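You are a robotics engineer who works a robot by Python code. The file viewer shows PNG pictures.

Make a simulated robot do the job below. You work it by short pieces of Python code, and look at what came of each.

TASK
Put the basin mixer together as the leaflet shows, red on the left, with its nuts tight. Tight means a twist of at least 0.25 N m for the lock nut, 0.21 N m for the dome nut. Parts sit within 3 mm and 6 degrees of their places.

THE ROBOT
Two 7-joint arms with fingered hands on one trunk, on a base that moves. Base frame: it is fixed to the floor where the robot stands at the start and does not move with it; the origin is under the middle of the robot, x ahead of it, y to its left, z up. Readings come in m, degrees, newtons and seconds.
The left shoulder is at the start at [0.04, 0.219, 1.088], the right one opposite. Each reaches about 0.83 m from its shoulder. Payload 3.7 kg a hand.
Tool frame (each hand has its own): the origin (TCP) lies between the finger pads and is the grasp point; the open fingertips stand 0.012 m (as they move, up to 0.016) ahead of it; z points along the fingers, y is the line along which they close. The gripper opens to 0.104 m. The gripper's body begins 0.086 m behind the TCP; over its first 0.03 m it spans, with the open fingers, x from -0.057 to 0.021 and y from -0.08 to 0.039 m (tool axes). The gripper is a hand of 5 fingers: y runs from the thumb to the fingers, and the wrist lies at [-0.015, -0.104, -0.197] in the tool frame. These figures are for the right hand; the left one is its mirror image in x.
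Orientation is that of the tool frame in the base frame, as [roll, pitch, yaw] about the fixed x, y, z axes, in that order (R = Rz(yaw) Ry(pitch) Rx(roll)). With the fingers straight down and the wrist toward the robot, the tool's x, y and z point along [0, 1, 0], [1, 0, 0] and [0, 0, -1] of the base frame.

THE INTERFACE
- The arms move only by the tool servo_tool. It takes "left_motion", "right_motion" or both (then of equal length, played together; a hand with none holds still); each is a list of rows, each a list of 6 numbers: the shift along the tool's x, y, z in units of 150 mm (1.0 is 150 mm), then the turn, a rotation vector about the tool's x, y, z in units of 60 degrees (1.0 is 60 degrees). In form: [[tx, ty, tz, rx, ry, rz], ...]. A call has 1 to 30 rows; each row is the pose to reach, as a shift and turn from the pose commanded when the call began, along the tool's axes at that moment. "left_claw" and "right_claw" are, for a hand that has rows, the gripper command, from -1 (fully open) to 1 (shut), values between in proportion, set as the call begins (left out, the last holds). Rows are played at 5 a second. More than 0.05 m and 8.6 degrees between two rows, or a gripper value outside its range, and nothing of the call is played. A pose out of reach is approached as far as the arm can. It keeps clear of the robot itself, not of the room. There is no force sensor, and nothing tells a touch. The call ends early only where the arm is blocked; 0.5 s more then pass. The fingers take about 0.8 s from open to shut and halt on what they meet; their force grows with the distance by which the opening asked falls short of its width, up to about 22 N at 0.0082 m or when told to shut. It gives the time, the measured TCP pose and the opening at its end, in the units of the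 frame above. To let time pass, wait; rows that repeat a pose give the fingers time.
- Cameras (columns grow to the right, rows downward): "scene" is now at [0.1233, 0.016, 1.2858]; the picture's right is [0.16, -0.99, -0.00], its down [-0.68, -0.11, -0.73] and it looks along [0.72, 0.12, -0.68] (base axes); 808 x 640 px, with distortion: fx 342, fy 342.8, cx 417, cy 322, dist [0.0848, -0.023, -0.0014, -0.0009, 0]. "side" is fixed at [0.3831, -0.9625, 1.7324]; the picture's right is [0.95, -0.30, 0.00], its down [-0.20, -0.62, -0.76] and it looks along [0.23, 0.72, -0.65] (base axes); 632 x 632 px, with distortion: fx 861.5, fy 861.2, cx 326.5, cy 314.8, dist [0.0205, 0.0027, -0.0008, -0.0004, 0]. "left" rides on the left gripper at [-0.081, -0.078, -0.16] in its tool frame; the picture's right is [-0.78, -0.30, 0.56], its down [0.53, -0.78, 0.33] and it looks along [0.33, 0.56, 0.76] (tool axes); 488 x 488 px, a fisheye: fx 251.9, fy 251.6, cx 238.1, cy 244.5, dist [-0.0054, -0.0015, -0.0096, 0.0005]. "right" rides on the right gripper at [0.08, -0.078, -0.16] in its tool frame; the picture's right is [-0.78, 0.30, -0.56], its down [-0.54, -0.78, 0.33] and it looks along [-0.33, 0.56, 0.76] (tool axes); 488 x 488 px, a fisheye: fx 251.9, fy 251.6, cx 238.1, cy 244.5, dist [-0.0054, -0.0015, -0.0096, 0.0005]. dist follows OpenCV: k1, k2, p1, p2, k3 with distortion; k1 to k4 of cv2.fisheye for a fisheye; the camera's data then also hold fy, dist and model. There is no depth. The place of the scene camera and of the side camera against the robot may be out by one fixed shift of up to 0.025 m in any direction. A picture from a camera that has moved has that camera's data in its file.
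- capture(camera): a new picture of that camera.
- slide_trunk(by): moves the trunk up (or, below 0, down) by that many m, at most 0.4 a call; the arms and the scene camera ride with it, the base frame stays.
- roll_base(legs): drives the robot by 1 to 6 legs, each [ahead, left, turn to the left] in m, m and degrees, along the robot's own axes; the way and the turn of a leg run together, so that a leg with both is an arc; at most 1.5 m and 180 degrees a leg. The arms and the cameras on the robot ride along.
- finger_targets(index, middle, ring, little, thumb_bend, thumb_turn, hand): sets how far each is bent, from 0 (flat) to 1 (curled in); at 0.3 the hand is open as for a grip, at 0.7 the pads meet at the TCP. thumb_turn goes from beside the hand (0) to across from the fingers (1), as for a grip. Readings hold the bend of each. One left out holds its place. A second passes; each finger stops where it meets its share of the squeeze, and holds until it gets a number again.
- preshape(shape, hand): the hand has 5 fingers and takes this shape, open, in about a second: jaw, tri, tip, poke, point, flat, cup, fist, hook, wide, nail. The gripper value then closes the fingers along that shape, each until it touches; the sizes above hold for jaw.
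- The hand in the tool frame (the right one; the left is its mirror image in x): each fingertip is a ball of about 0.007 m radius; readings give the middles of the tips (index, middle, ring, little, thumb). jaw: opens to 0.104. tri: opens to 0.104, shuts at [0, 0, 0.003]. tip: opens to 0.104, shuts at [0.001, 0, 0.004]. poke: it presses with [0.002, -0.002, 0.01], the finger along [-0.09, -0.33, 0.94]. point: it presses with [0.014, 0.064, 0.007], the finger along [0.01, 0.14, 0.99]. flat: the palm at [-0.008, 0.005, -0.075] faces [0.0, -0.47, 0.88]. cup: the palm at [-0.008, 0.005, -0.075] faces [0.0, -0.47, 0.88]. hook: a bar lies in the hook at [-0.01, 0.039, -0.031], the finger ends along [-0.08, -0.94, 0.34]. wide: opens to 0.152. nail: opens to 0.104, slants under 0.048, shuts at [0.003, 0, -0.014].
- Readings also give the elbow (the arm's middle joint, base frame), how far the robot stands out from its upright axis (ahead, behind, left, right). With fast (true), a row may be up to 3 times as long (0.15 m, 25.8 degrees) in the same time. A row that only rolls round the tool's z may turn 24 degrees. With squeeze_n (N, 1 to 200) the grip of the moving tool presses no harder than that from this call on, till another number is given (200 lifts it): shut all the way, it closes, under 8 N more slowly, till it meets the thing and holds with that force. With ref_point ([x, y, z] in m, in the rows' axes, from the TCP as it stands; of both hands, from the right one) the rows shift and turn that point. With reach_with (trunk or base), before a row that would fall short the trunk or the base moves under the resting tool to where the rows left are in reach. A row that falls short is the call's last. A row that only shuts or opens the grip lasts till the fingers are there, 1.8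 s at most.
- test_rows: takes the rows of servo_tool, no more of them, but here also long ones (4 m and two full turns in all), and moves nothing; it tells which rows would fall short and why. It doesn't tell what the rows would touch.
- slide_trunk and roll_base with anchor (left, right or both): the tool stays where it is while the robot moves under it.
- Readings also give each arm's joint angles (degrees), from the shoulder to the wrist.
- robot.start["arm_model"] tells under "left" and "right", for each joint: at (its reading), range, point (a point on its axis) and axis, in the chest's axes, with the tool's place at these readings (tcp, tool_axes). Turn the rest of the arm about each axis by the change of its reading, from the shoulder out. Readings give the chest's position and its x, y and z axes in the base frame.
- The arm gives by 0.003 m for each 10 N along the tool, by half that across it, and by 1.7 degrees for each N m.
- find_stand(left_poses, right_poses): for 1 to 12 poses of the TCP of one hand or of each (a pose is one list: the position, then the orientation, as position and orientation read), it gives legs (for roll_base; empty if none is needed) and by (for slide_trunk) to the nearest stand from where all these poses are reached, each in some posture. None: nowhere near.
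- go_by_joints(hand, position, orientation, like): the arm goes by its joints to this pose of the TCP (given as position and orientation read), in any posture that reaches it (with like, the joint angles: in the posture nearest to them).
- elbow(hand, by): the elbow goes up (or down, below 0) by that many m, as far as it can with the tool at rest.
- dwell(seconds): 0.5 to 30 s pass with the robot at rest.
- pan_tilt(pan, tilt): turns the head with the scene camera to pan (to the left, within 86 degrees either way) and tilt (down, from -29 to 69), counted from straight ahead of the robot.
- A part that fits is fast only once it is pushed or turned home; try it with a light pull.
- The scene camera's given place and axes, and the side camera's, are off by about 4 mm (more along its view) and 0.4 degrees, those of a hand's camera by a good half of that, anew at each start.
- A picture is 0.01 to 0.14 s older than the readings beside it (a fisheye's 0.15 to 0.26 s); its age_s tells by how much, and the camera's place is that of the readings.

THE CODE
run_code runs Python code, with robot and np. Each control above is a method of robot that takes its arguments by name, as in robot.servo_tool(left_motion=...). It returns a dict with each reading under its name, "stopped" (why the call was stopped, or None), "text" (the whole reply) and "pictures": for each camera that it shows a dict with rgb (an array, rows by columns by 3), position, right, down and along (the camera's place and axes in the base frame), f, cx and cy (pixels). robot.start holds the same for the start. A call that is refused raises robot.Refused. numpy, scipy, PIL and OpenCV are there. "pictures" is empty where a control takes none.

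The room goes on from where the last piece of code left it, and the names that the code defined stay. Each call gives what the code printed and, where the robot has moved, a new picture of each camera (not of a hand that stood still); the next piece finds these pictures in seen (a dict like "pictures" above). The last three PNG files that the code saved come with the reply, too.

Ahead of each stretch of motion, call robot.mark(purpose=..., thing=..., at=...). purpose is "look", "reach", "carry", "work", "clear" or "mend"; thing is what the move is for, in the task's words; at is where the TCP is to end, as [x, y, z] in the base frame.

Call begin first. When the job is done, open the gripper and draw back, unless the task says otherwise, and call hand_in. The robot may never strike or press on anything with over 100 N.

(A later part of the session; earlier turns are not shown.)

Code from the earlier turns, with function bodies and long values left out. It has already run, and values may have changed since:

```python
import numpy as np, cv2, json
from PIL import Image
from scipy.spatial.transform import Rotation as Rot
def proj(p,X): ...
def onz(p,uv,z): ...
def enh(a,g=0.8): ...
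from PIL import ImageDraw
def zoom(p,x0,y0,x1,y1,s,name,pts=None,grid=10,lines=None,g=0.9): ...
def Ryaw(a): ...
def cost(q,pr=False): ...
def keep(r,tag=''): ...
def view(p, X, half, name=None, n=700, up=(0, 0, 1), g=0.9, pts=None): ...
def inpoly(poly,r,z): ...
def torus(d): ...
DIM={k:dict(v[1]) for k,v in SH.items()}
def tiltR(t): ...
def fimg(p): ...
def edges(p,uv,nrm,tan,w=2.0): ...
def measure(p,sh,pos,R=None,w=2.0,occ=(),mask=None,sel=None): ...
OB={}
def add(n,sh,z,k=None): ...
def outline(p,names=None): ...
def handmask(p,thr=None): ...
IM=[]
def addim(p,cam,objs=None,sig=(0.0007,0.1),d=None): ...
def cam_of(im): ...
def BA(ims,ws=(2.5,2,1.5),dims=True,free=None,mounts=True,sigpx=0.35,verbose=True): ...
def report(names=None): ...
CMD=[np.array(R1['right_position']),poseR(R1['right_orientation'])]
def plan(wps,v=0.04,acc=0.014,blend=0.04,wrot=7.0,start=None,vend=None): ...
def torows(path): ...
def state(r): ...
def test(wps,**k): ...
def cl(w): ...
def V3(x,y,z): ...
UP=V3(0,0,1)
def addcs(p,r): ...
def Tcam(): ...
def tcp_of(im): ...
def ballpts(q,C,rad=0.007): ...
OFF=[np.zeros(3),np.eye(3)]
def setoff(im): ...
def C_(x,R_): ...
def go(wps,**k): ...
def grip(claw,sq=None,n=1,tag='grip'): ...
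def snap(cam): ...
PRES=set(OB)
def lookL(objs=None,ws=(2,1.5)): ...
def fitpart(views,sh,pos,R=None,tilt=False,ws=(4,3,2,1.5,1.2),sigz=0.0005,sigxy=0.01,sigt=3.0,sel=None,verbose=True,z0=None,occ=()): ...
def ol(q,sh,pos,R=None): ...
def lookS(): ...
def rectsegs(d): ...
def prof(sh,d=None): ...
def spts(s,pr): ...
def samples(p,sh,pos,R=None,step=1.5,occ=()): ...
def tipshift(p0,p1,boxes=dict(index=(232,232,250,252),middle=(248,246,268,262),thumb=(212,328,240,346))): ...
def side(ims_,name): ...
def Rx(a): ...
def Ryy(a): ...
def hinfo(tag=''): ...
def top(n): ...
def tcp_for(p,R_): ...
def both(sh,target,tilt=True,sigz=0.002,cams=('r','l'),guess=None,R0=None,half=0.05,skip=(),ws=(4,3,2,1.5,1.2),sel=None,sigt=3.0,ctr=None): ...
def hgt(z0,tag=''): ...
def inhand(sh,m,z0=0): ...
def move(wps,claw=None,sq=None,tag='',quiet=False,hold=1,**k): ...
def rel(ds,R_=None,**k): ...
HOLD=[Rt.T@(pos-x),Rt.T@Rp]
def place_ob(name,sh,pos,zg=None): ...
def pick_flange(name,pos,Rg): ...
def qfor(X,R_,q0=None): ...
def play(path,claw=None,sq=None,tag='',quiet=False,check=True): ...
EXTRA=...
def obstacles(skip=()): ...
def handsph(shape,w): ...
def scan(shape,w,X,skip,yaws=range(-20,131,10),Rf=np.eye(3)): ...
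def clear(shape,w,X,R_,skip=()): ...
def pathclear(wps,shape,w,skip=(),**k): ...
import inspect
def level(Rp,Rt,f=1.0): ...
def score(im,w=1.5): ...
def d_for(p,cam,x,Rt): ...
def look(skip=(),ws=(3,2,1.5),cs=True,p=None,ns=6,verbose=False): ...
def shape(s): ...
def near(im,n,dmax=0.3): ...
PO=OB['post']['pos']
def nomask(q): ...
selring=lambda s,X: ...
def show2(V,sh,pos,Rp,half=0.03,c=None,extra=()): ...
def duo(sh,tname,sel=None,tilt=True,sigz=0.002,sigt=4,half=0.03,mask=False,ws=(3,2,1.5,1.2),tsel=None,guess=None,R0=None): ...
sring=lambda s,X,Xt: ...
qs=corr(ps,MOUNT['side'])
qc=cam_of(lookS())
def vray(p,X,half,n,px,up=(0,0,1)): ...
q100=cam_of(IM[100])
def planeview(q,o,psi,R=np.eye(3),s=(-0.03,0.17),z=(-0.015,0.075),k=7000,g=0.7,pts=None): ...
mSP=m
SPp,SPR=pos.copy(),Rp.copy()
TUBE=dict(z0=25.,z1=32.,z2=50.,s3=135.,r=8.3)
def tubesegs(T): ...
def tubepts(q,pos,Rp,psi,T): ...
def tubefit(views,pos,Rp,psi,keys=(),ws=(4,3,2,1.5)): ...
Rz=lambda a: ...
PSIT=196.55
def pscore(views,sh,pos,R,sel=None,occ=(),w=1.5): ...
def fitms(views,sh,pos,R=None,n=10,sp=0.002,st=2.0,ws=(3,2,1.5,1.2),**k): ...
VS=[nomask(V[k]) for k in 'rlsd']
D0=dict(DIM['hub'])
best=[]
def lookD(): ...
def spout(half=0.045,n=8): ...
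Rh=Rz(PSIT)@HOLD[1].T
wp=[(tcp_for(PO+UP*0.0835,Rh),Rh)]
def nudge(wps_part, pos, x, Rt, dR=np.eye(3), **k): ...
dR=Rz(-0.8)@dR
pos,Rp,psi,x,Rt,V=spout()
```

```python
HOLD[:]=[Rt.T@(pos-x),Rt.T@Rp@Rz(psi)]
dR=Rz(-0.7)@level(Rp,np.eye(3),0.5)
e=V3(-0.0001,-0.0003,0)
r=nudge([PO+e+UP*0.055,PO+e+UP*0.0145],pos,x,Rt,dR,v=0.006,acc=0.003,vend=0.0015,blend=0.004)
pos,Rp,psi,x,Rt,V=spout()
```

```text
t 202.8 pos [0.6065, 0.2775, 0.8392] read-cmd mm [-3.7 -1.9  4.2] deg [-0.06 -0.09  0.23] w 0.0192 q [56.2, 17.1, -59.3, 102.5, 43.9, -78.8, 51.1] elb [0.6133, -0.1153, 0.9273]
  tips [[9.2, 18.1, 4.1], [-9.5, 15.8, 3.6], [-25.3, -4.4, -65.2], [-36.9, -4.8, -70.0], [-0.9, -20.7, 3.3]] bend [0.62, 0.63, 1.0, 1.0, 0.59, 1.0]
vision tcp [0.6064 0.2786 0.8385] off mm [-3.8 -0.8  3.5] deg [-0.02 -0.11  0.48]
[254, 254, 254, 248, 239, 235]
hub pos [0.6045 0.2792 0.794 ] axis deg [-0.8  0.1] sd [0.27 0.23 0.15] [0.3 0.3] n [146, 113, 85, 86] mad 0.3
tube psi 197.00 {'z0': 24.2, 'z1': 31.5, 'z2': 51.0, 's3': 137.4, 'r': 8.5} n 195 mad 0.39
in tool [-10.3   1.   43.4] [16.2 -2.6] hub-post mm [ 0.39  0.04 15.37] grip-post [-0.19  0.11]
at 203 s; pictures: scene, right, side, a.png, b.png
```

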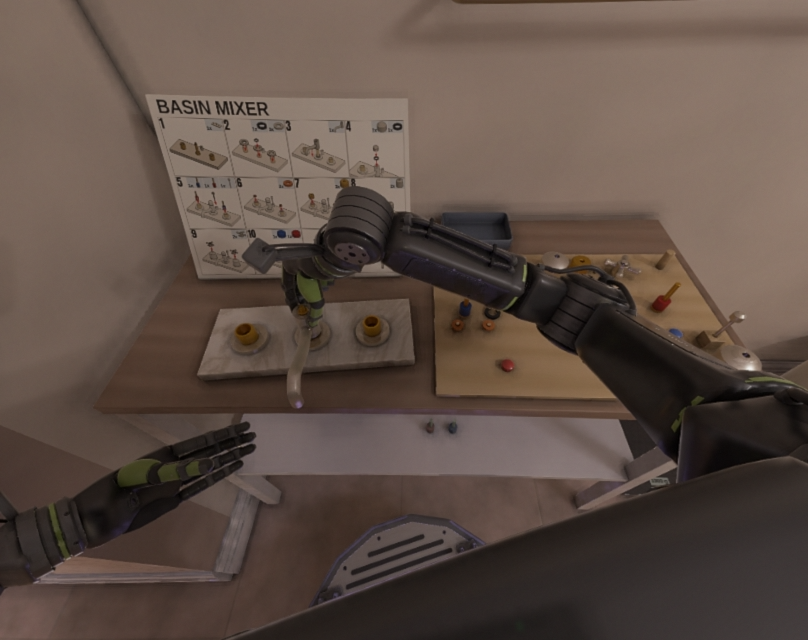

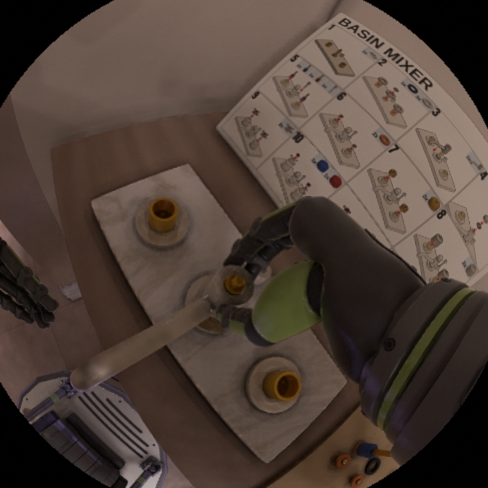

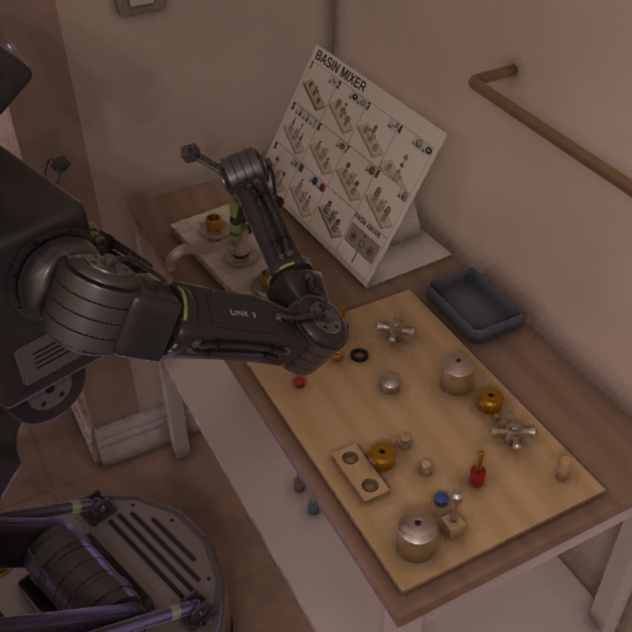

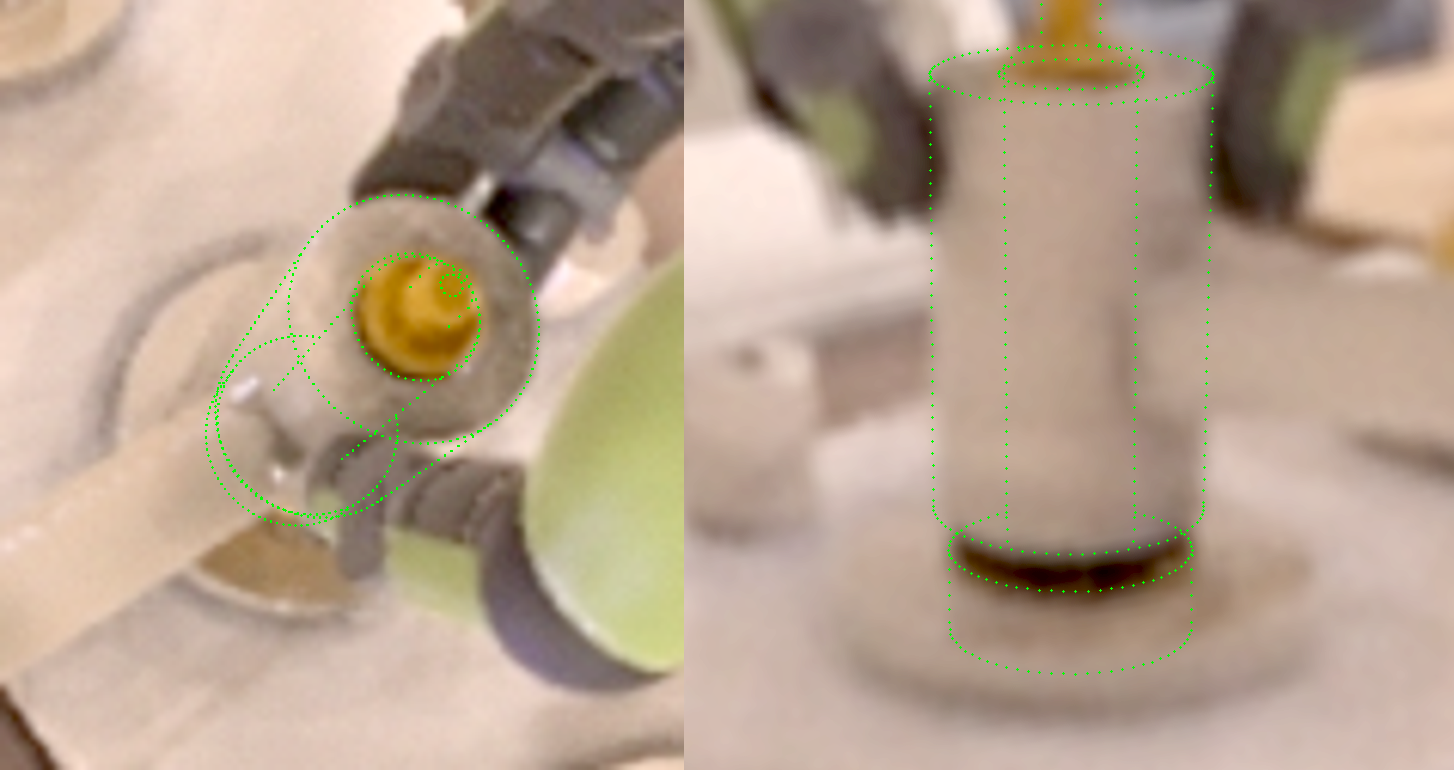

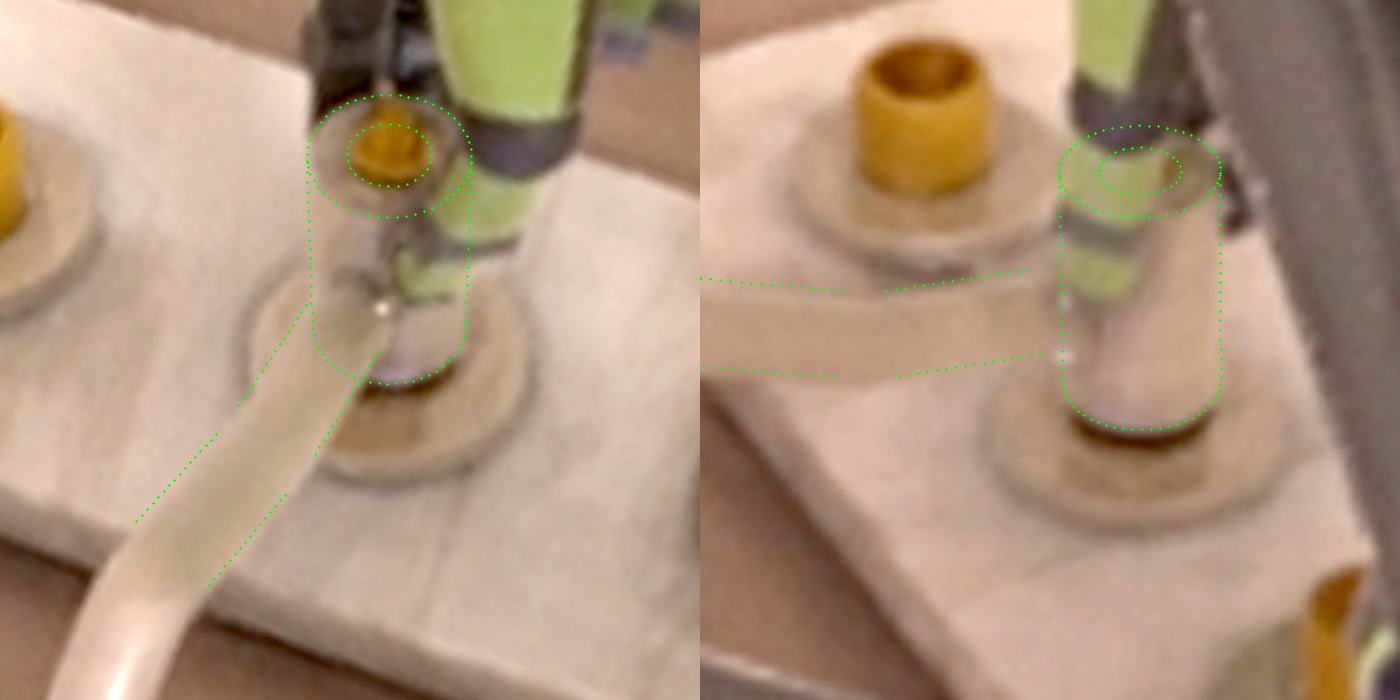

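```python
p0=CMD[0].copy()
r=play([(p0-UP*d,CMD[1]) for d in (0.001,0.0015,0.0008)],quiet=True)
robot.mark(purpose='clear',thing='spout',at=[float(v) for v in x+UP*0.04])
r=grip(cl(0.050),n=2)
pos,Rp,psi,x,Rt,V=spout()
place_ob('hubP','hub',V3(PO[0],PO[1],pos[2]))
H1=V3(0.7989,0.0031,0.79); H2=V3(0.8813,-0.2562,0.79)
def bestviews(P,n=3,cams=('right',),rmax=250,sep=0.05):
    c=[]
    for i,im in enumerate(IM):
        if im['cam'] not in cams: continue
        q=cam_of(im); uv=proj(q,P)
        if (P-q['position'])@q['along']<0 or np.hypot(*(uv-[238,244]))>rmax or uv.min()<15 or uv.max()>472: continue
        u,v=uv.round().astype(int)
        if im['p']['mask'][v-12:v+13,u-12:u+13].any(): continue
        c.append((np.linalg.norm(q['position']-P),i))
    c.sort(); out=[]
    for d,i in c:
        if all(np.linalg.norm(cam_of(IM[i])['position']-cam_of(IM[j])['position'])>sep for j in out): out.append(i)
    return out[:n]
def topview(q,c,half=0.05,n=500,g=0.7,pts=None):
    g_=np.linspace(-half,half,n); gx,gy=np.meshgrid(g_,g_)
    uv=proj(q,np.stack([c[0]-gy,c[1]-gx,0*gx+c[2]],-1)).astype(np.float32)
    im=Image.fromarray(enh(cv2.remap(q['rgb'],uv[...,0],uv[...,1],cv2.INTER_CUBIC),g))
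    if pts is not None:
        d=ImageDraw.Draw(im)
        for P in onz(q,proj(q,np.asarray(pts)),c[2]):
            X,Y=(-(P[1]-c[1])/half+1)/2*(n-1),(-(P[0]-c[0])/half+1)/2*(n-1); d.ellipse([X-1.2,Y-1.2,X+1.2,Y+1.2],fill=(0,255,0))
    return im
i1=bestviews(H1); i2=bestviews(H2); print(i1,i2,[cam_of(IM[i])['position'] for i in i1+i2])
side([topview(cam_of(IM[i]),H1) for i in i1],'c.png')
```

```text
t 205.0 pos [0.6053, 0.2772, 0.8379] read-cmd mm [-4.9 -2.2  3.7] deg [-0.07  0.05  0.26] w 0.0507 q [56.0, 17.2, -59.3, 102.3, 44.0, -78.6, 51.0] elb [0.612, -0.1166, 0.9213]
  tips [[9.0, 31.4, 4.0], [-9.3, 32.0, 4.5], [-25.3, -6.9, -55.0], [-36.3, -8.3, -61.9], [-0.3, -34.4, 2.5]] bend [0.51, 0.51, 0.95, 0.96, 0.5, 1.0]
vision tcp [0.6057 0.2783 0.8358] off mm [-4.5 -1.1  1.6] deg [-0.14  0.09  0.51]
[282, 282, 282, 281, 280, 280]
hub pos [0.6047 0.279  0.794 ] axis deg [-1.1  0.1] sd [0.25 0.16 0.14] [0.2 0.3] n [148, 122, 86, 70] mad 0.25
tube psi 196.13 {'z0': 24.2, 'z1': 31.5, 'z2': 51.0, 's3': 137.4, 'r': 8.5} n 187 mad 0.45
in tool [-10.2   1.7  40.5] [16.4 -3. ] hub-post mm [ 0.52 -0.13 15.44] grip-post [-0.23 -0.07]
[123, 120, 76] [138, 7, 3] [array([ 0.6419, -0.1377,  0.9193]), array([ 0.6475, -0.1345,  0.9882]), array([0.5283, 0.133 , 0.9529]), array([ 0.7948, -0.3412,  0.9656]), array([0.6848, 0.0373, 1.2124]), array([ 0.4366, -0.1948,  1.2126])]
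at 205 s; pictures: scene, right, side, a.png, b.png, c.png
```

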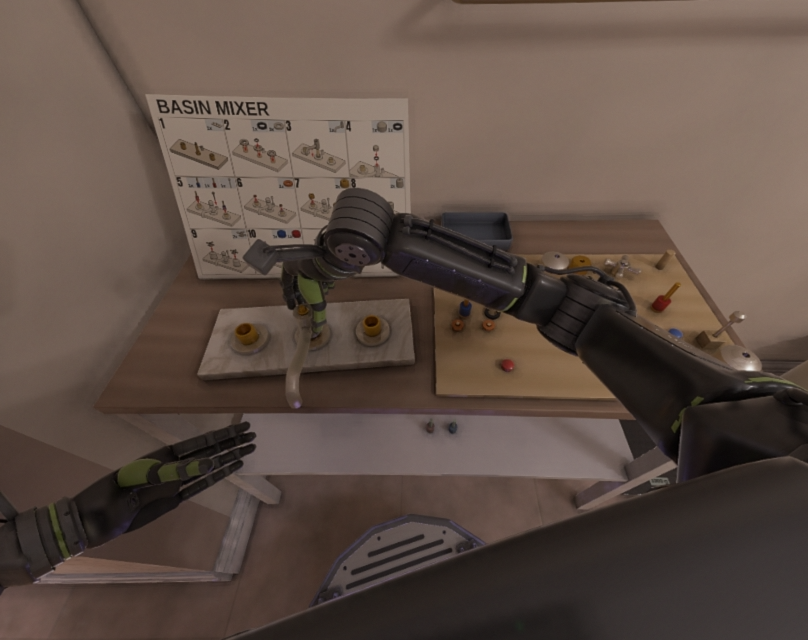

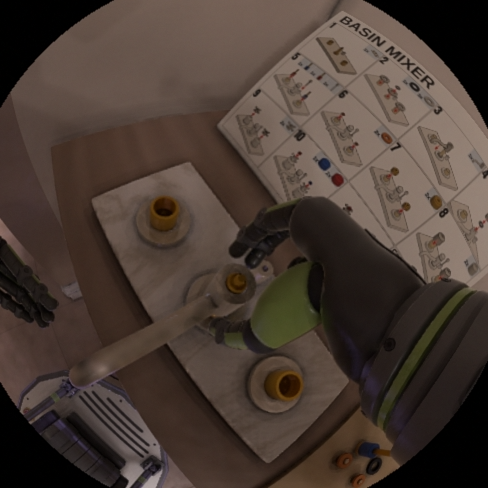

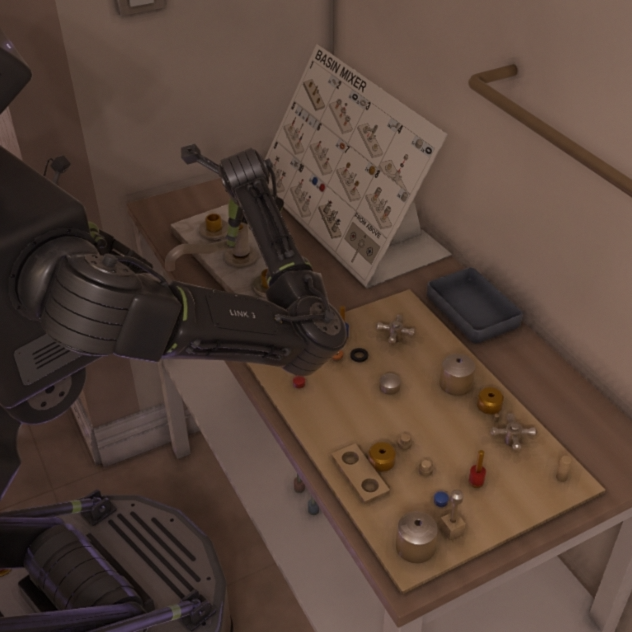

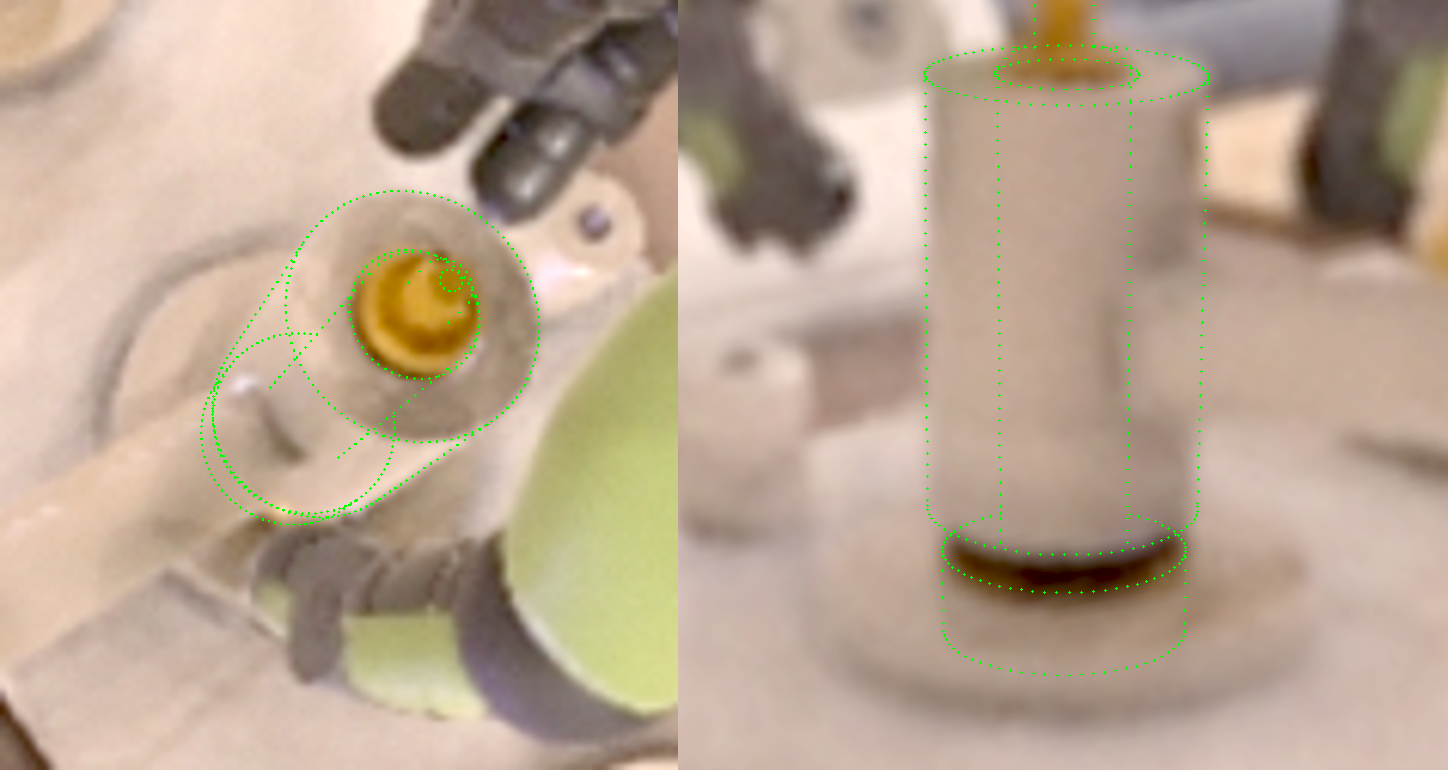

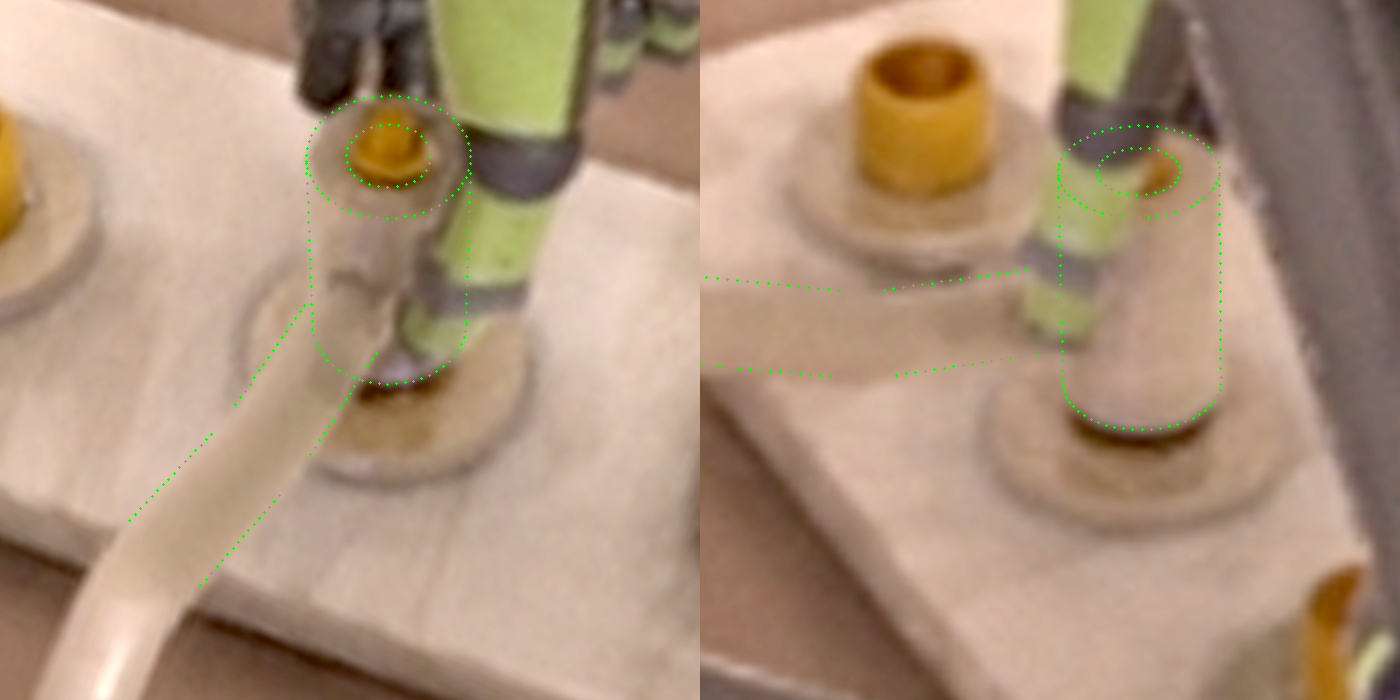

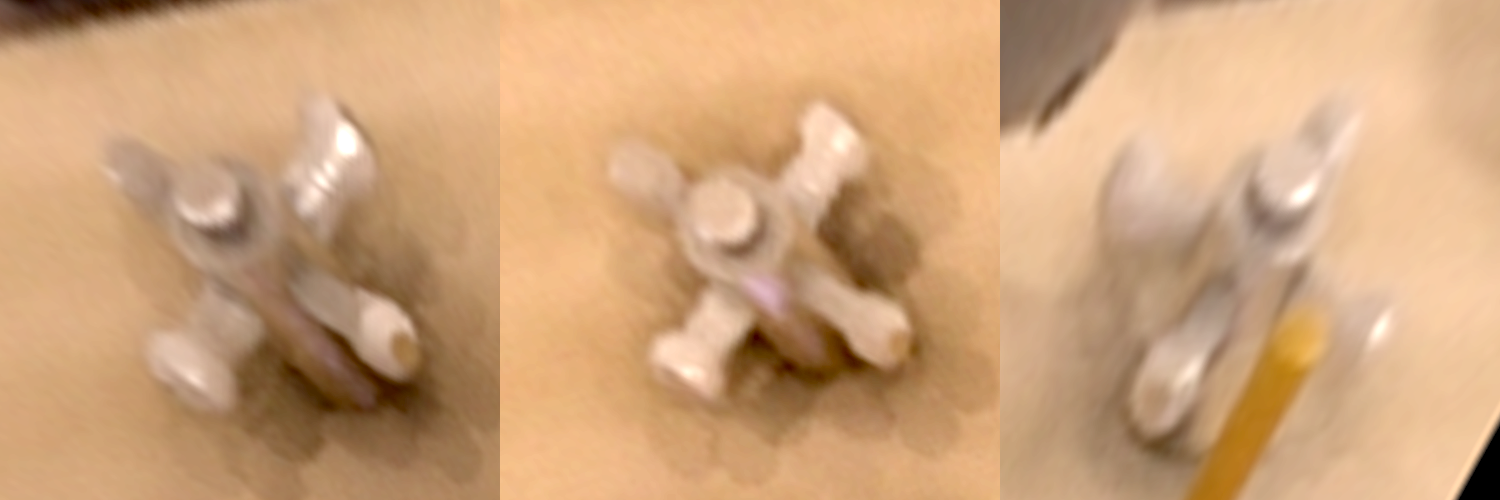

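```python
def dirv(a): return V3(np.cos(np.radians(a)),np.sin(np.radians(a)),0)
def hobs(c,a0): return [(c[:2],0.011,0.805)]+[((c+dirv(a0+90*k)*r_)[:2],0.0062,0.7965) for k in range(4) for r_ in(0.014,0.02,0.027)]
EXTRA['h1']=hobs(V3(0.798,0.0012,0),57)
EXTRA['tubeP']=[((PO+dirv(196.3)*s*1e-3)[:2],0.0087,PO[2]+0.0154+1e-3*(np.interp(s,[16,60,105,122,137],[24,31.5,51,51,38])+8.7)) for s in range(20,141,10)]
OA=OB['oA']['pos']
for a in range(40,91,5): 
    X=OA-Ryaw(a)@V3(0.0023,-0.0007,0)-UP*0.0065
    print(a,clear('nail',0.040,X,Ryaw(a),('oA',)),clear('nail',0.023,X,Ryaw(a),('oA',)),clear('nail',0.104,OA+UP*0.07,Ryaw(a)))
```

```text
40 (-5.7, 'h1') (-2.2, 'h1') (26.9, 'h1')
45 (-3.9, 'h1') (-1.0, 'h1') (29.8, 'h1')
50 (-0.7, 'h1') (1.6, 'h1') (30.8, 'h1')
55 (2.5, 'h1') (2.5, 'h1') (31.9, 'h1')
60 (1.5, 'h1') (1.5, 'h1') (31.4, 'cB')
65 (1.4, 'h1') (1.4, 'h1') (27.0, 'cB')
70 (1.6, 'h1') (1.6, 'h1') (22.5, 'cB')
75 (2.9, 'h1') (2.9, 'h1') (17.9, 'cB')
80 (3.0, 'cB') (3.3, 'cB') (13.4, 'cB')
85 (-1.2, 'cB') (-0.2, 'cB') (8.9, 'cB')
90 (-5.2, 'cB') (-2.9, 'cB') (4.5, 'cB')
at 205 s; pictures: none, as the robot has not moved
```

```python
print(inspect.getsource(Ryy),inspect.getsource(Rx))
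for a in (62,66,70,74):
    for t in (-7,7):
        R_=Ryaw(a)@Ryy(t); X=OA-R_@V3(0.0023,-0.0007,-0.0065)
        print(a,t,clear('nail',0.040,X,R_,('oA',)),clear('nail',0.023,X,R_,('oA',)),R_[:,0].round(2))
```

```text
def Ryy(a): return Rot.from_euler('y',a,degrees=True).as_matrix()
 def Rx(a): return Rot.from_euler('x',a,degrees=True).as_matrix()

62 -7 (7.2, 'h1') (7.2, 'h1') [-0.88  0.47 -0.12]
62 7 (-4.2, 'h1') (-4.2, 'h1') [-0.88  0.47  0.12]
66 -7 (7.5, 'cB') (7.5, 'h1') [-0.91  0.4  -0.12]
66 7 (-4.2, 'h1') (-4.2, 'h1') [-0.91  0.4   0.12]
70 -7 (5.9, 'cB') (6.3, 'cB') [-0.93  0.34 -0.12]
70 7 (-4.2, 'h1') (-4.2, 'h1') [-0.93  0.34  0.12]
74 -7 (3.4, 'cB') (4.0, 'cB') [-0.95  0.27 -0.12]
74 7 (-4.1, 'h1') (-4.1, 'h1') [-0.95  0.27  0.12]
at 205 s; pictures: none, as the robot has not moved
```

```python
Rg=Ryaw(64)@Ryy(-7); O=OA.copy()
x0=CMD[0]+OFF[0]; Rn=OFF[1]@CMD[1]
tg=O-Rg@V3(0.0023,-0.0007,-0.0063)
hov=tg+UP*0.072
wp=[(x0+UP*0.05,Rn),(V3(0.64,0.21,0.893),Ryaw(58)),(V3(0.72,0.0,0.875),Rg),(hov,Rg)]
c=pathclear(wp,'tri',0.05,skip=('tubeP',)); print(clear('nail',0.104,hov,Rg))
robot.mark(purpose='reach',thing='O-ring',at=[float(v) for v in tg])
r=go(wp,quiet=True)
r=shape('nail')
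m=look(); setoff(m); mH1=m
r=go([(tg+UP*0.05,Rg),(tg+UP*0.014,Rg)],claw=cl(0.040),v=0.014,acc=0.004,vend=0.004)
m,x,Rt=hgt(O[2]); setoff(m)
q=nomask(cam_of(m)); pos,_=fitpart([q],'oring',O,sigz=0.0001,ws=(2,1.5,1.2),sel=lambda s,X:np.abs(X@Rt[:,1])<0.011); print(Rt.T@(pos-x))
zoom(q,150,190,350,370,5,'a.png',lines=[ol(q,'oring',pos)],g=0.6)
```

```text
path clearance (8.9, 'hubP') at [0.6102 0.2794 0.8397] 0 52
(30.4, 'h1')
vision tcp [ 0.7353 -0.0196  0.8311] off mm [-0.9  1.3 -0.2] deg [ 0.26 -0.03  0.26]
t 211.7 pos [0.7302, -0.0222, 0.7764] read-cmd mm [-2.4  1.2  1.3] deg [ 0.17 -0.21  0.46] w 0.0414 q [40.2, 68.6, -53.6, 117.0, 58.3, -51.5, 8.2] elb [0.5579, -0.3825, 0.995]
  tips [[0.8, 27.7, -13.2], [-9.3, -2.9, -47.2], [-25.3, -6.9, -55.0], [-36.3, -8.3, -61.9], [1.1, -28.0, -14.6]] bend [0.63, 0.93, 0.95, 0.96, 0.42, 1.0]
 height 10.65 off [-1.5 -0.4  2.4] [ 0.25 -0.33  0.54]
vision tcp [ 0.731  -0.0238  0.7775] off mm [-1.5 -0.4  2.4] deg [ 0.25 -0.33  0.54]
oring pos [ 0.7287 -0.0213  0.7669] axis deg [ 0. -0.] sd [0.13 0.13 0.1 ] [0. 0.] n [126] mad 0.17
[0.0045 0.0012 0.0102]
at 212 s; pictures: scene, right, side, a.png
```

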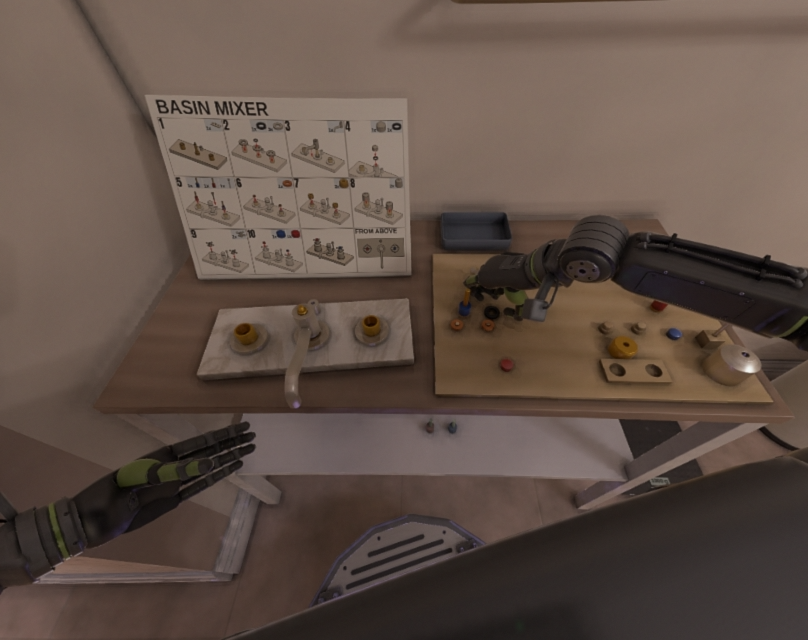

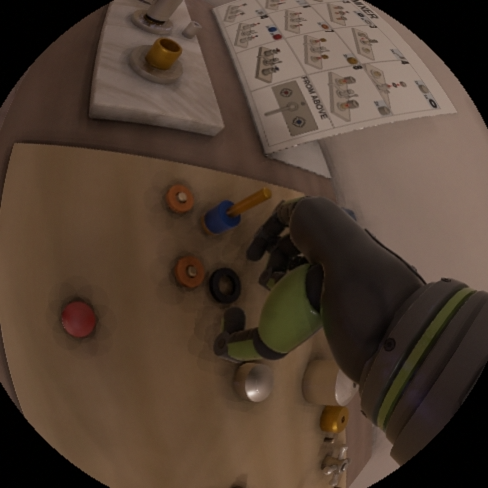

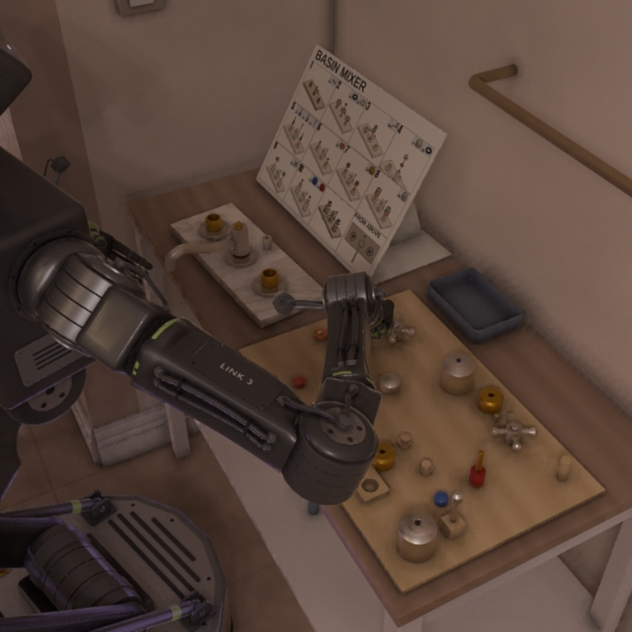

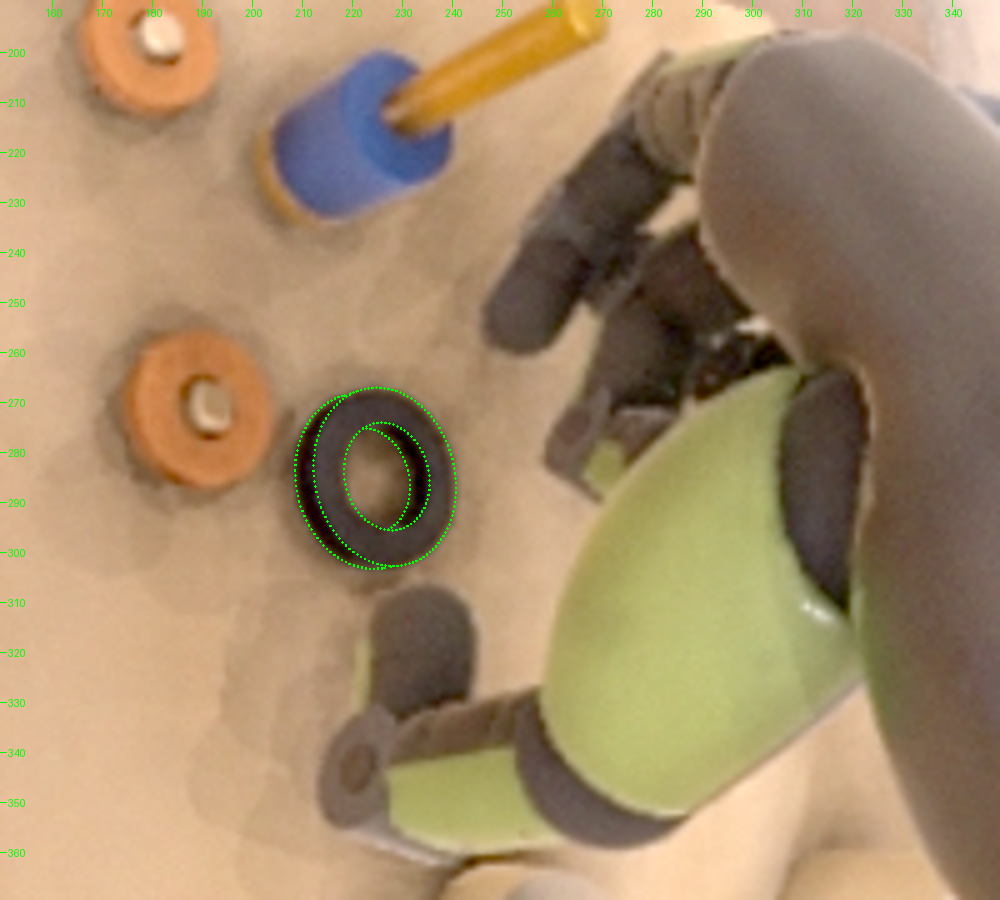

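```python
O=pos.copy(); tg=O-Rg@V3(0.0018,-0.0007,-0.0063)
r=go([(tg+UP*0.009,Rg),(tg+UP*0.0007,Rg)],v=0.005,acc=0.003,vend=0.002,blend=0.003,quiet=True)
m,x,Rt=hgt(O[2]); print('ring in tool',Rt.T@(O-x))
dz=float(np.clip((x-tg)[2]+0.0002,0,0.0015)); p0=CMD[0].copy()
r=play([(p0-UP*dz,CMD[1])]*3,claw=cl(0.016),sq=5)
m1,x1,Rt1=hgt(O[2])
robot.mark(purpose='carry',thing='O-ring',at=[float(v) for v in PO+UP*0.062])
PRES.discard('oA')
r=rel([UP*0.016],v=0.006,acc=0.003)
m,x,Rt=hgt(O[2]); setoff(m)
q=nomask(cam_of(m)); pos,Rp=fitpart([q],'oring',x+Rt@V3(0.002,-0.002,-0.006),tilt=True,sigz=0.001,sigt=6,sel=lambda s,X:np.abs(X@Rt[:,1])<0.010); print('in tool',Rt.T@(pos-x))
side([zoom(cam_of(m1),190,225,300,335,7,None,g=0.6),zoom(q,190,225,300,335,7,None,lines=[ol(q,'oring',pos,Rp)],g=0.6)],'a.png')
```

```text
height -5.88 off [-1.5  0.   1.9] [ 0.27 -0.24  0.31]
ring in tool [ 0.0017 -0.0011 -0.0061]
t 214.6 pos [0.7297, -0.0202, 0.7604] read-cmd mm [-3.1  1.2  1.6] deg [ 0.16 -0.06  0.22] w 0.0237 q [38.7, 67.5, -54.3, 115.6, 56.4, -50.4, 8.9] elb [0.562, -0.38, 0.9867]
  tips [[2.5, 18.0, -14.3], [-8.2, -3.3, -55.3], [-23.7, -6.3, -62.7], [-36.9, -7.8, -68.2], [2.5, -20.6, -15.1]] bend [0.72, 0.98, 1.0, 1.0, 0.5, 1.0]
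 height -6.86 off [-2.   0.1  1.2] [ 0.17 -0.19  0.35]
t 216.0 pos [0.7306, -0.0221, 0.7767] read-cmd mm [-2.2 -0.7  1.9] deg [ 0.16 -0.06  0.22] w 0.0229 q [40.1, 68.2, -53.4, 116.9, 58.2, -52.2, 8.8] elb [0.5615, -0.3777, 0.9952]
  tips [[2.5, 18.0, -14.3], [-8.4, -2.0, -57.0], [-24.7, -4.3, -64.1], [-36.6, -6.7, -68.8], [3.9, -21.1, -15.3]] bend [0.72, 1.0, 1.0, 1.0, 0.5, 1.0]
 height 7.50 off [-1.8 -0.3 -0.4] [ 0.1  -0.14  0.3 ]
vision tcp [ 0.731  -0.0217  0.7744] off mm [-1.8 -0.3 -0.4] deg [ 0.1  -0.14  0.3 ]
oring pos [ 0.7288 -0.0206  0.78  ] axis deg [-3.8  0.8] sd [0.71 0.22 0.8 ] [1.4 1.1] n [105] mad 0.24
in tool [ 0.0018 -0.     -0.0059]
at 216 s; pictures: scene, right, side, a.png
```

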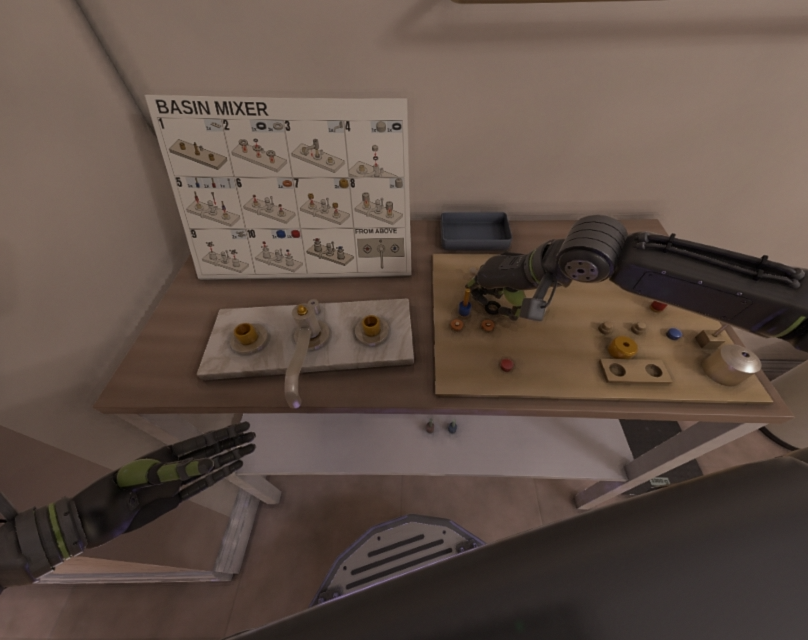

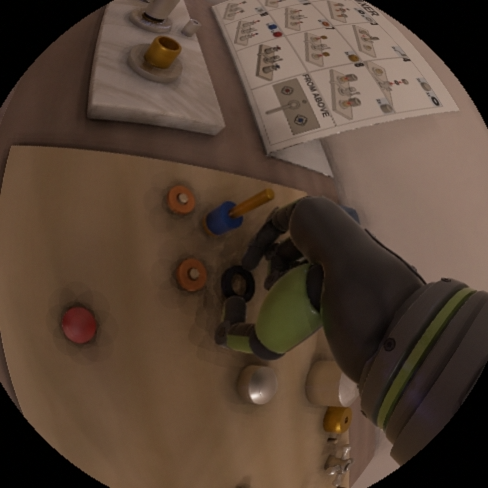

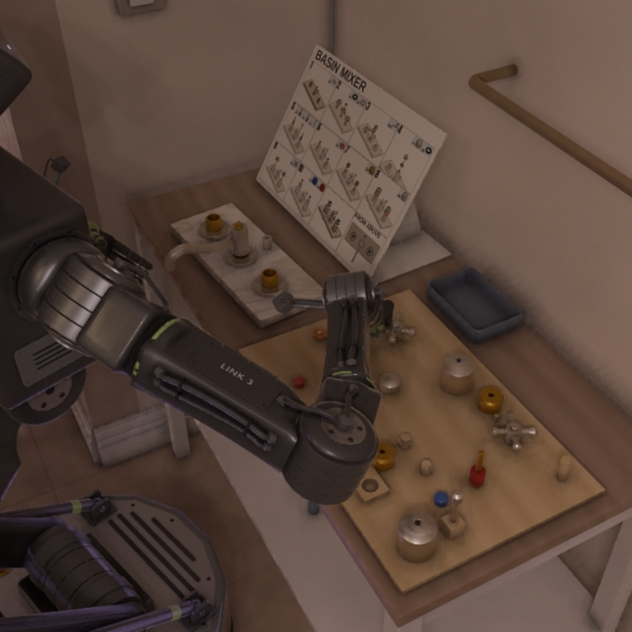

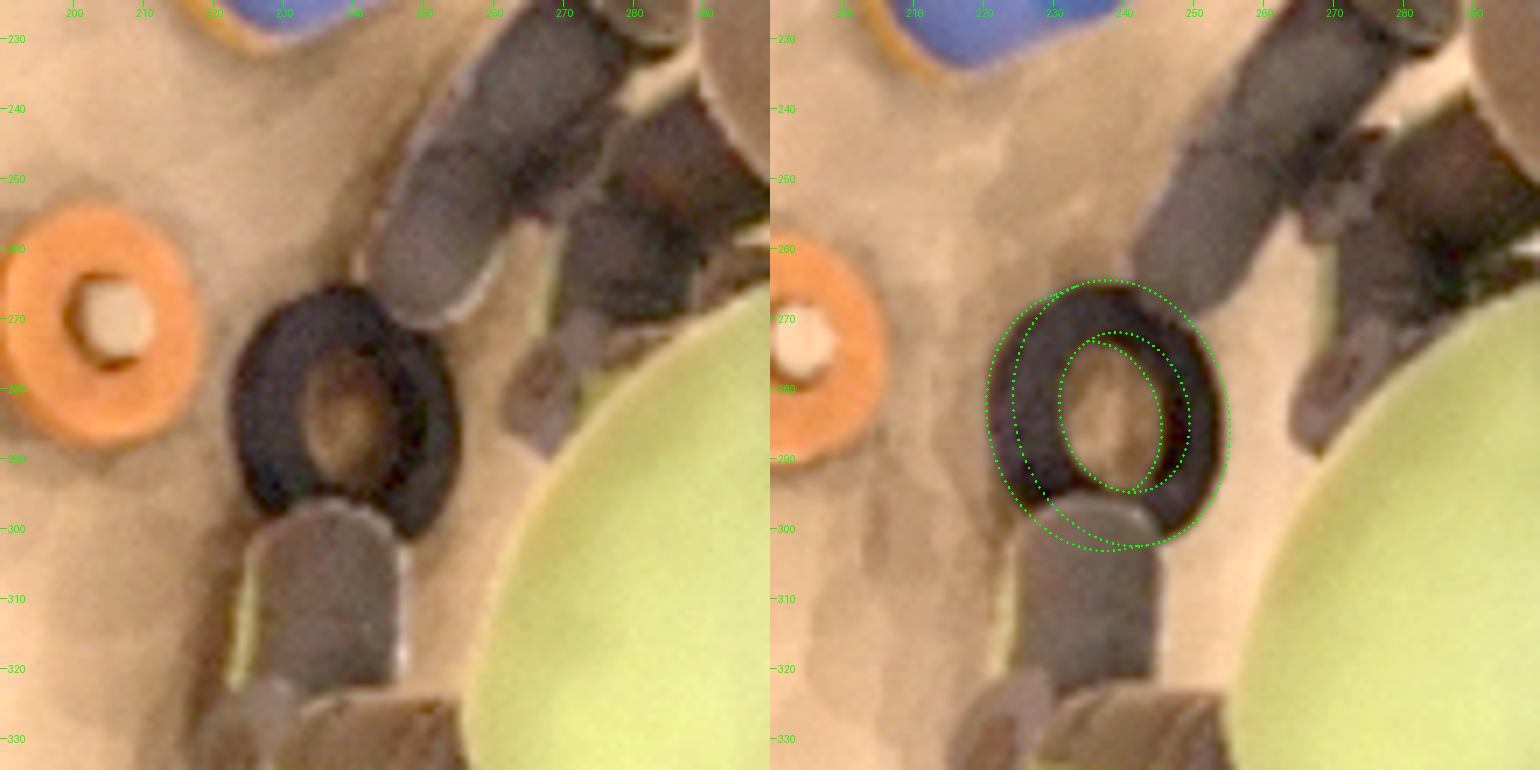

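```python
HOLD[:]=[V3(0.0018,-0.0002,-0.0058),Rt.T@tiltR(np.cross(UP,Rp[:,2])[:2]*0.5)]
OFFS={'post':V3(-0.0041,-0.0005,0.0022),'vL':V3(-0.0049,-0.0008,0.0015)}
adj=lambda n:OFF[0]-OFFS[n]
Rh=level(Ryaw(57)@Ryy(-7)@HOLD[1],Ryaw(57)@Ryy(-7))
x0=CMD[0]+OFF[0]; Rn=OFF[1]@CMD[1]
wp=[(x0+V3(0.003,-0.003,0.085),Rn),(V3(0.70,0.06,0.872),Rh),(V3(0.63,0.22,0.876),Rh),(tcp_for(PO+UP*0.0845,Rh)+adj('post'),Rh)]
c=pathclear(wp,'nail',0.025)
r=go(wp,v=0.03,acc=0.007,blend=0.03)
pos,Rp,x,Rt,V,tp=duo('oring','hubP',sel=sring,tsel=lambda s,X:X[:,2]>0.02)
```

```text
path clearance (10.5, 'post') at [0.6103 0.2785 0.8553] 51 52
t 220.7 pos [0.6063, 0.2777, 0.8566] read-cmd mm [-4.  -0.8  1.3] deg [ 0.13 -0.15  0.32] w 0.0225 q [64.9, 11.7, -67.6, 102.7, 37.5, -89.5, 45.0] elb [0.6222, -0.0732, 0.9612]
  tips [[2.5, 18.0, -14.3], [-8.4, -2.0, -57.0], [-24.7, -4.3, -64.1], [-36.6, -6.7, -68.8], [1.2, -20.7, -15.5]] bend [0.72, 1.0, 1.0, 1.0, 0.5, 1.0]
vision tcp [0.6058 0.2799 0.8554] off mm [-4.5  1.4  0.1] deg [ 0.06 -0.1   0.41]
oring pos [0.6036 0.281  0.8613] axis deg [-2.5  1.2] sd [0.21 0.12 0.2 ] [1.  0.7] n [116, 52] mad 0.26
hub pos [0.6039 0.2793 0.7941] axis deg [0. 0.] sd [0.19 0.19 0.2 ] [0. 0.] n [41, 55] mad 0.23
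in tool [ 1.9 -0.3 -6.1] part-model [-0.51  1.87 67.3 ] part-fit [-0.29  1.74 67.26]
at 221 s; pictures: scene, right, side, a.png
```

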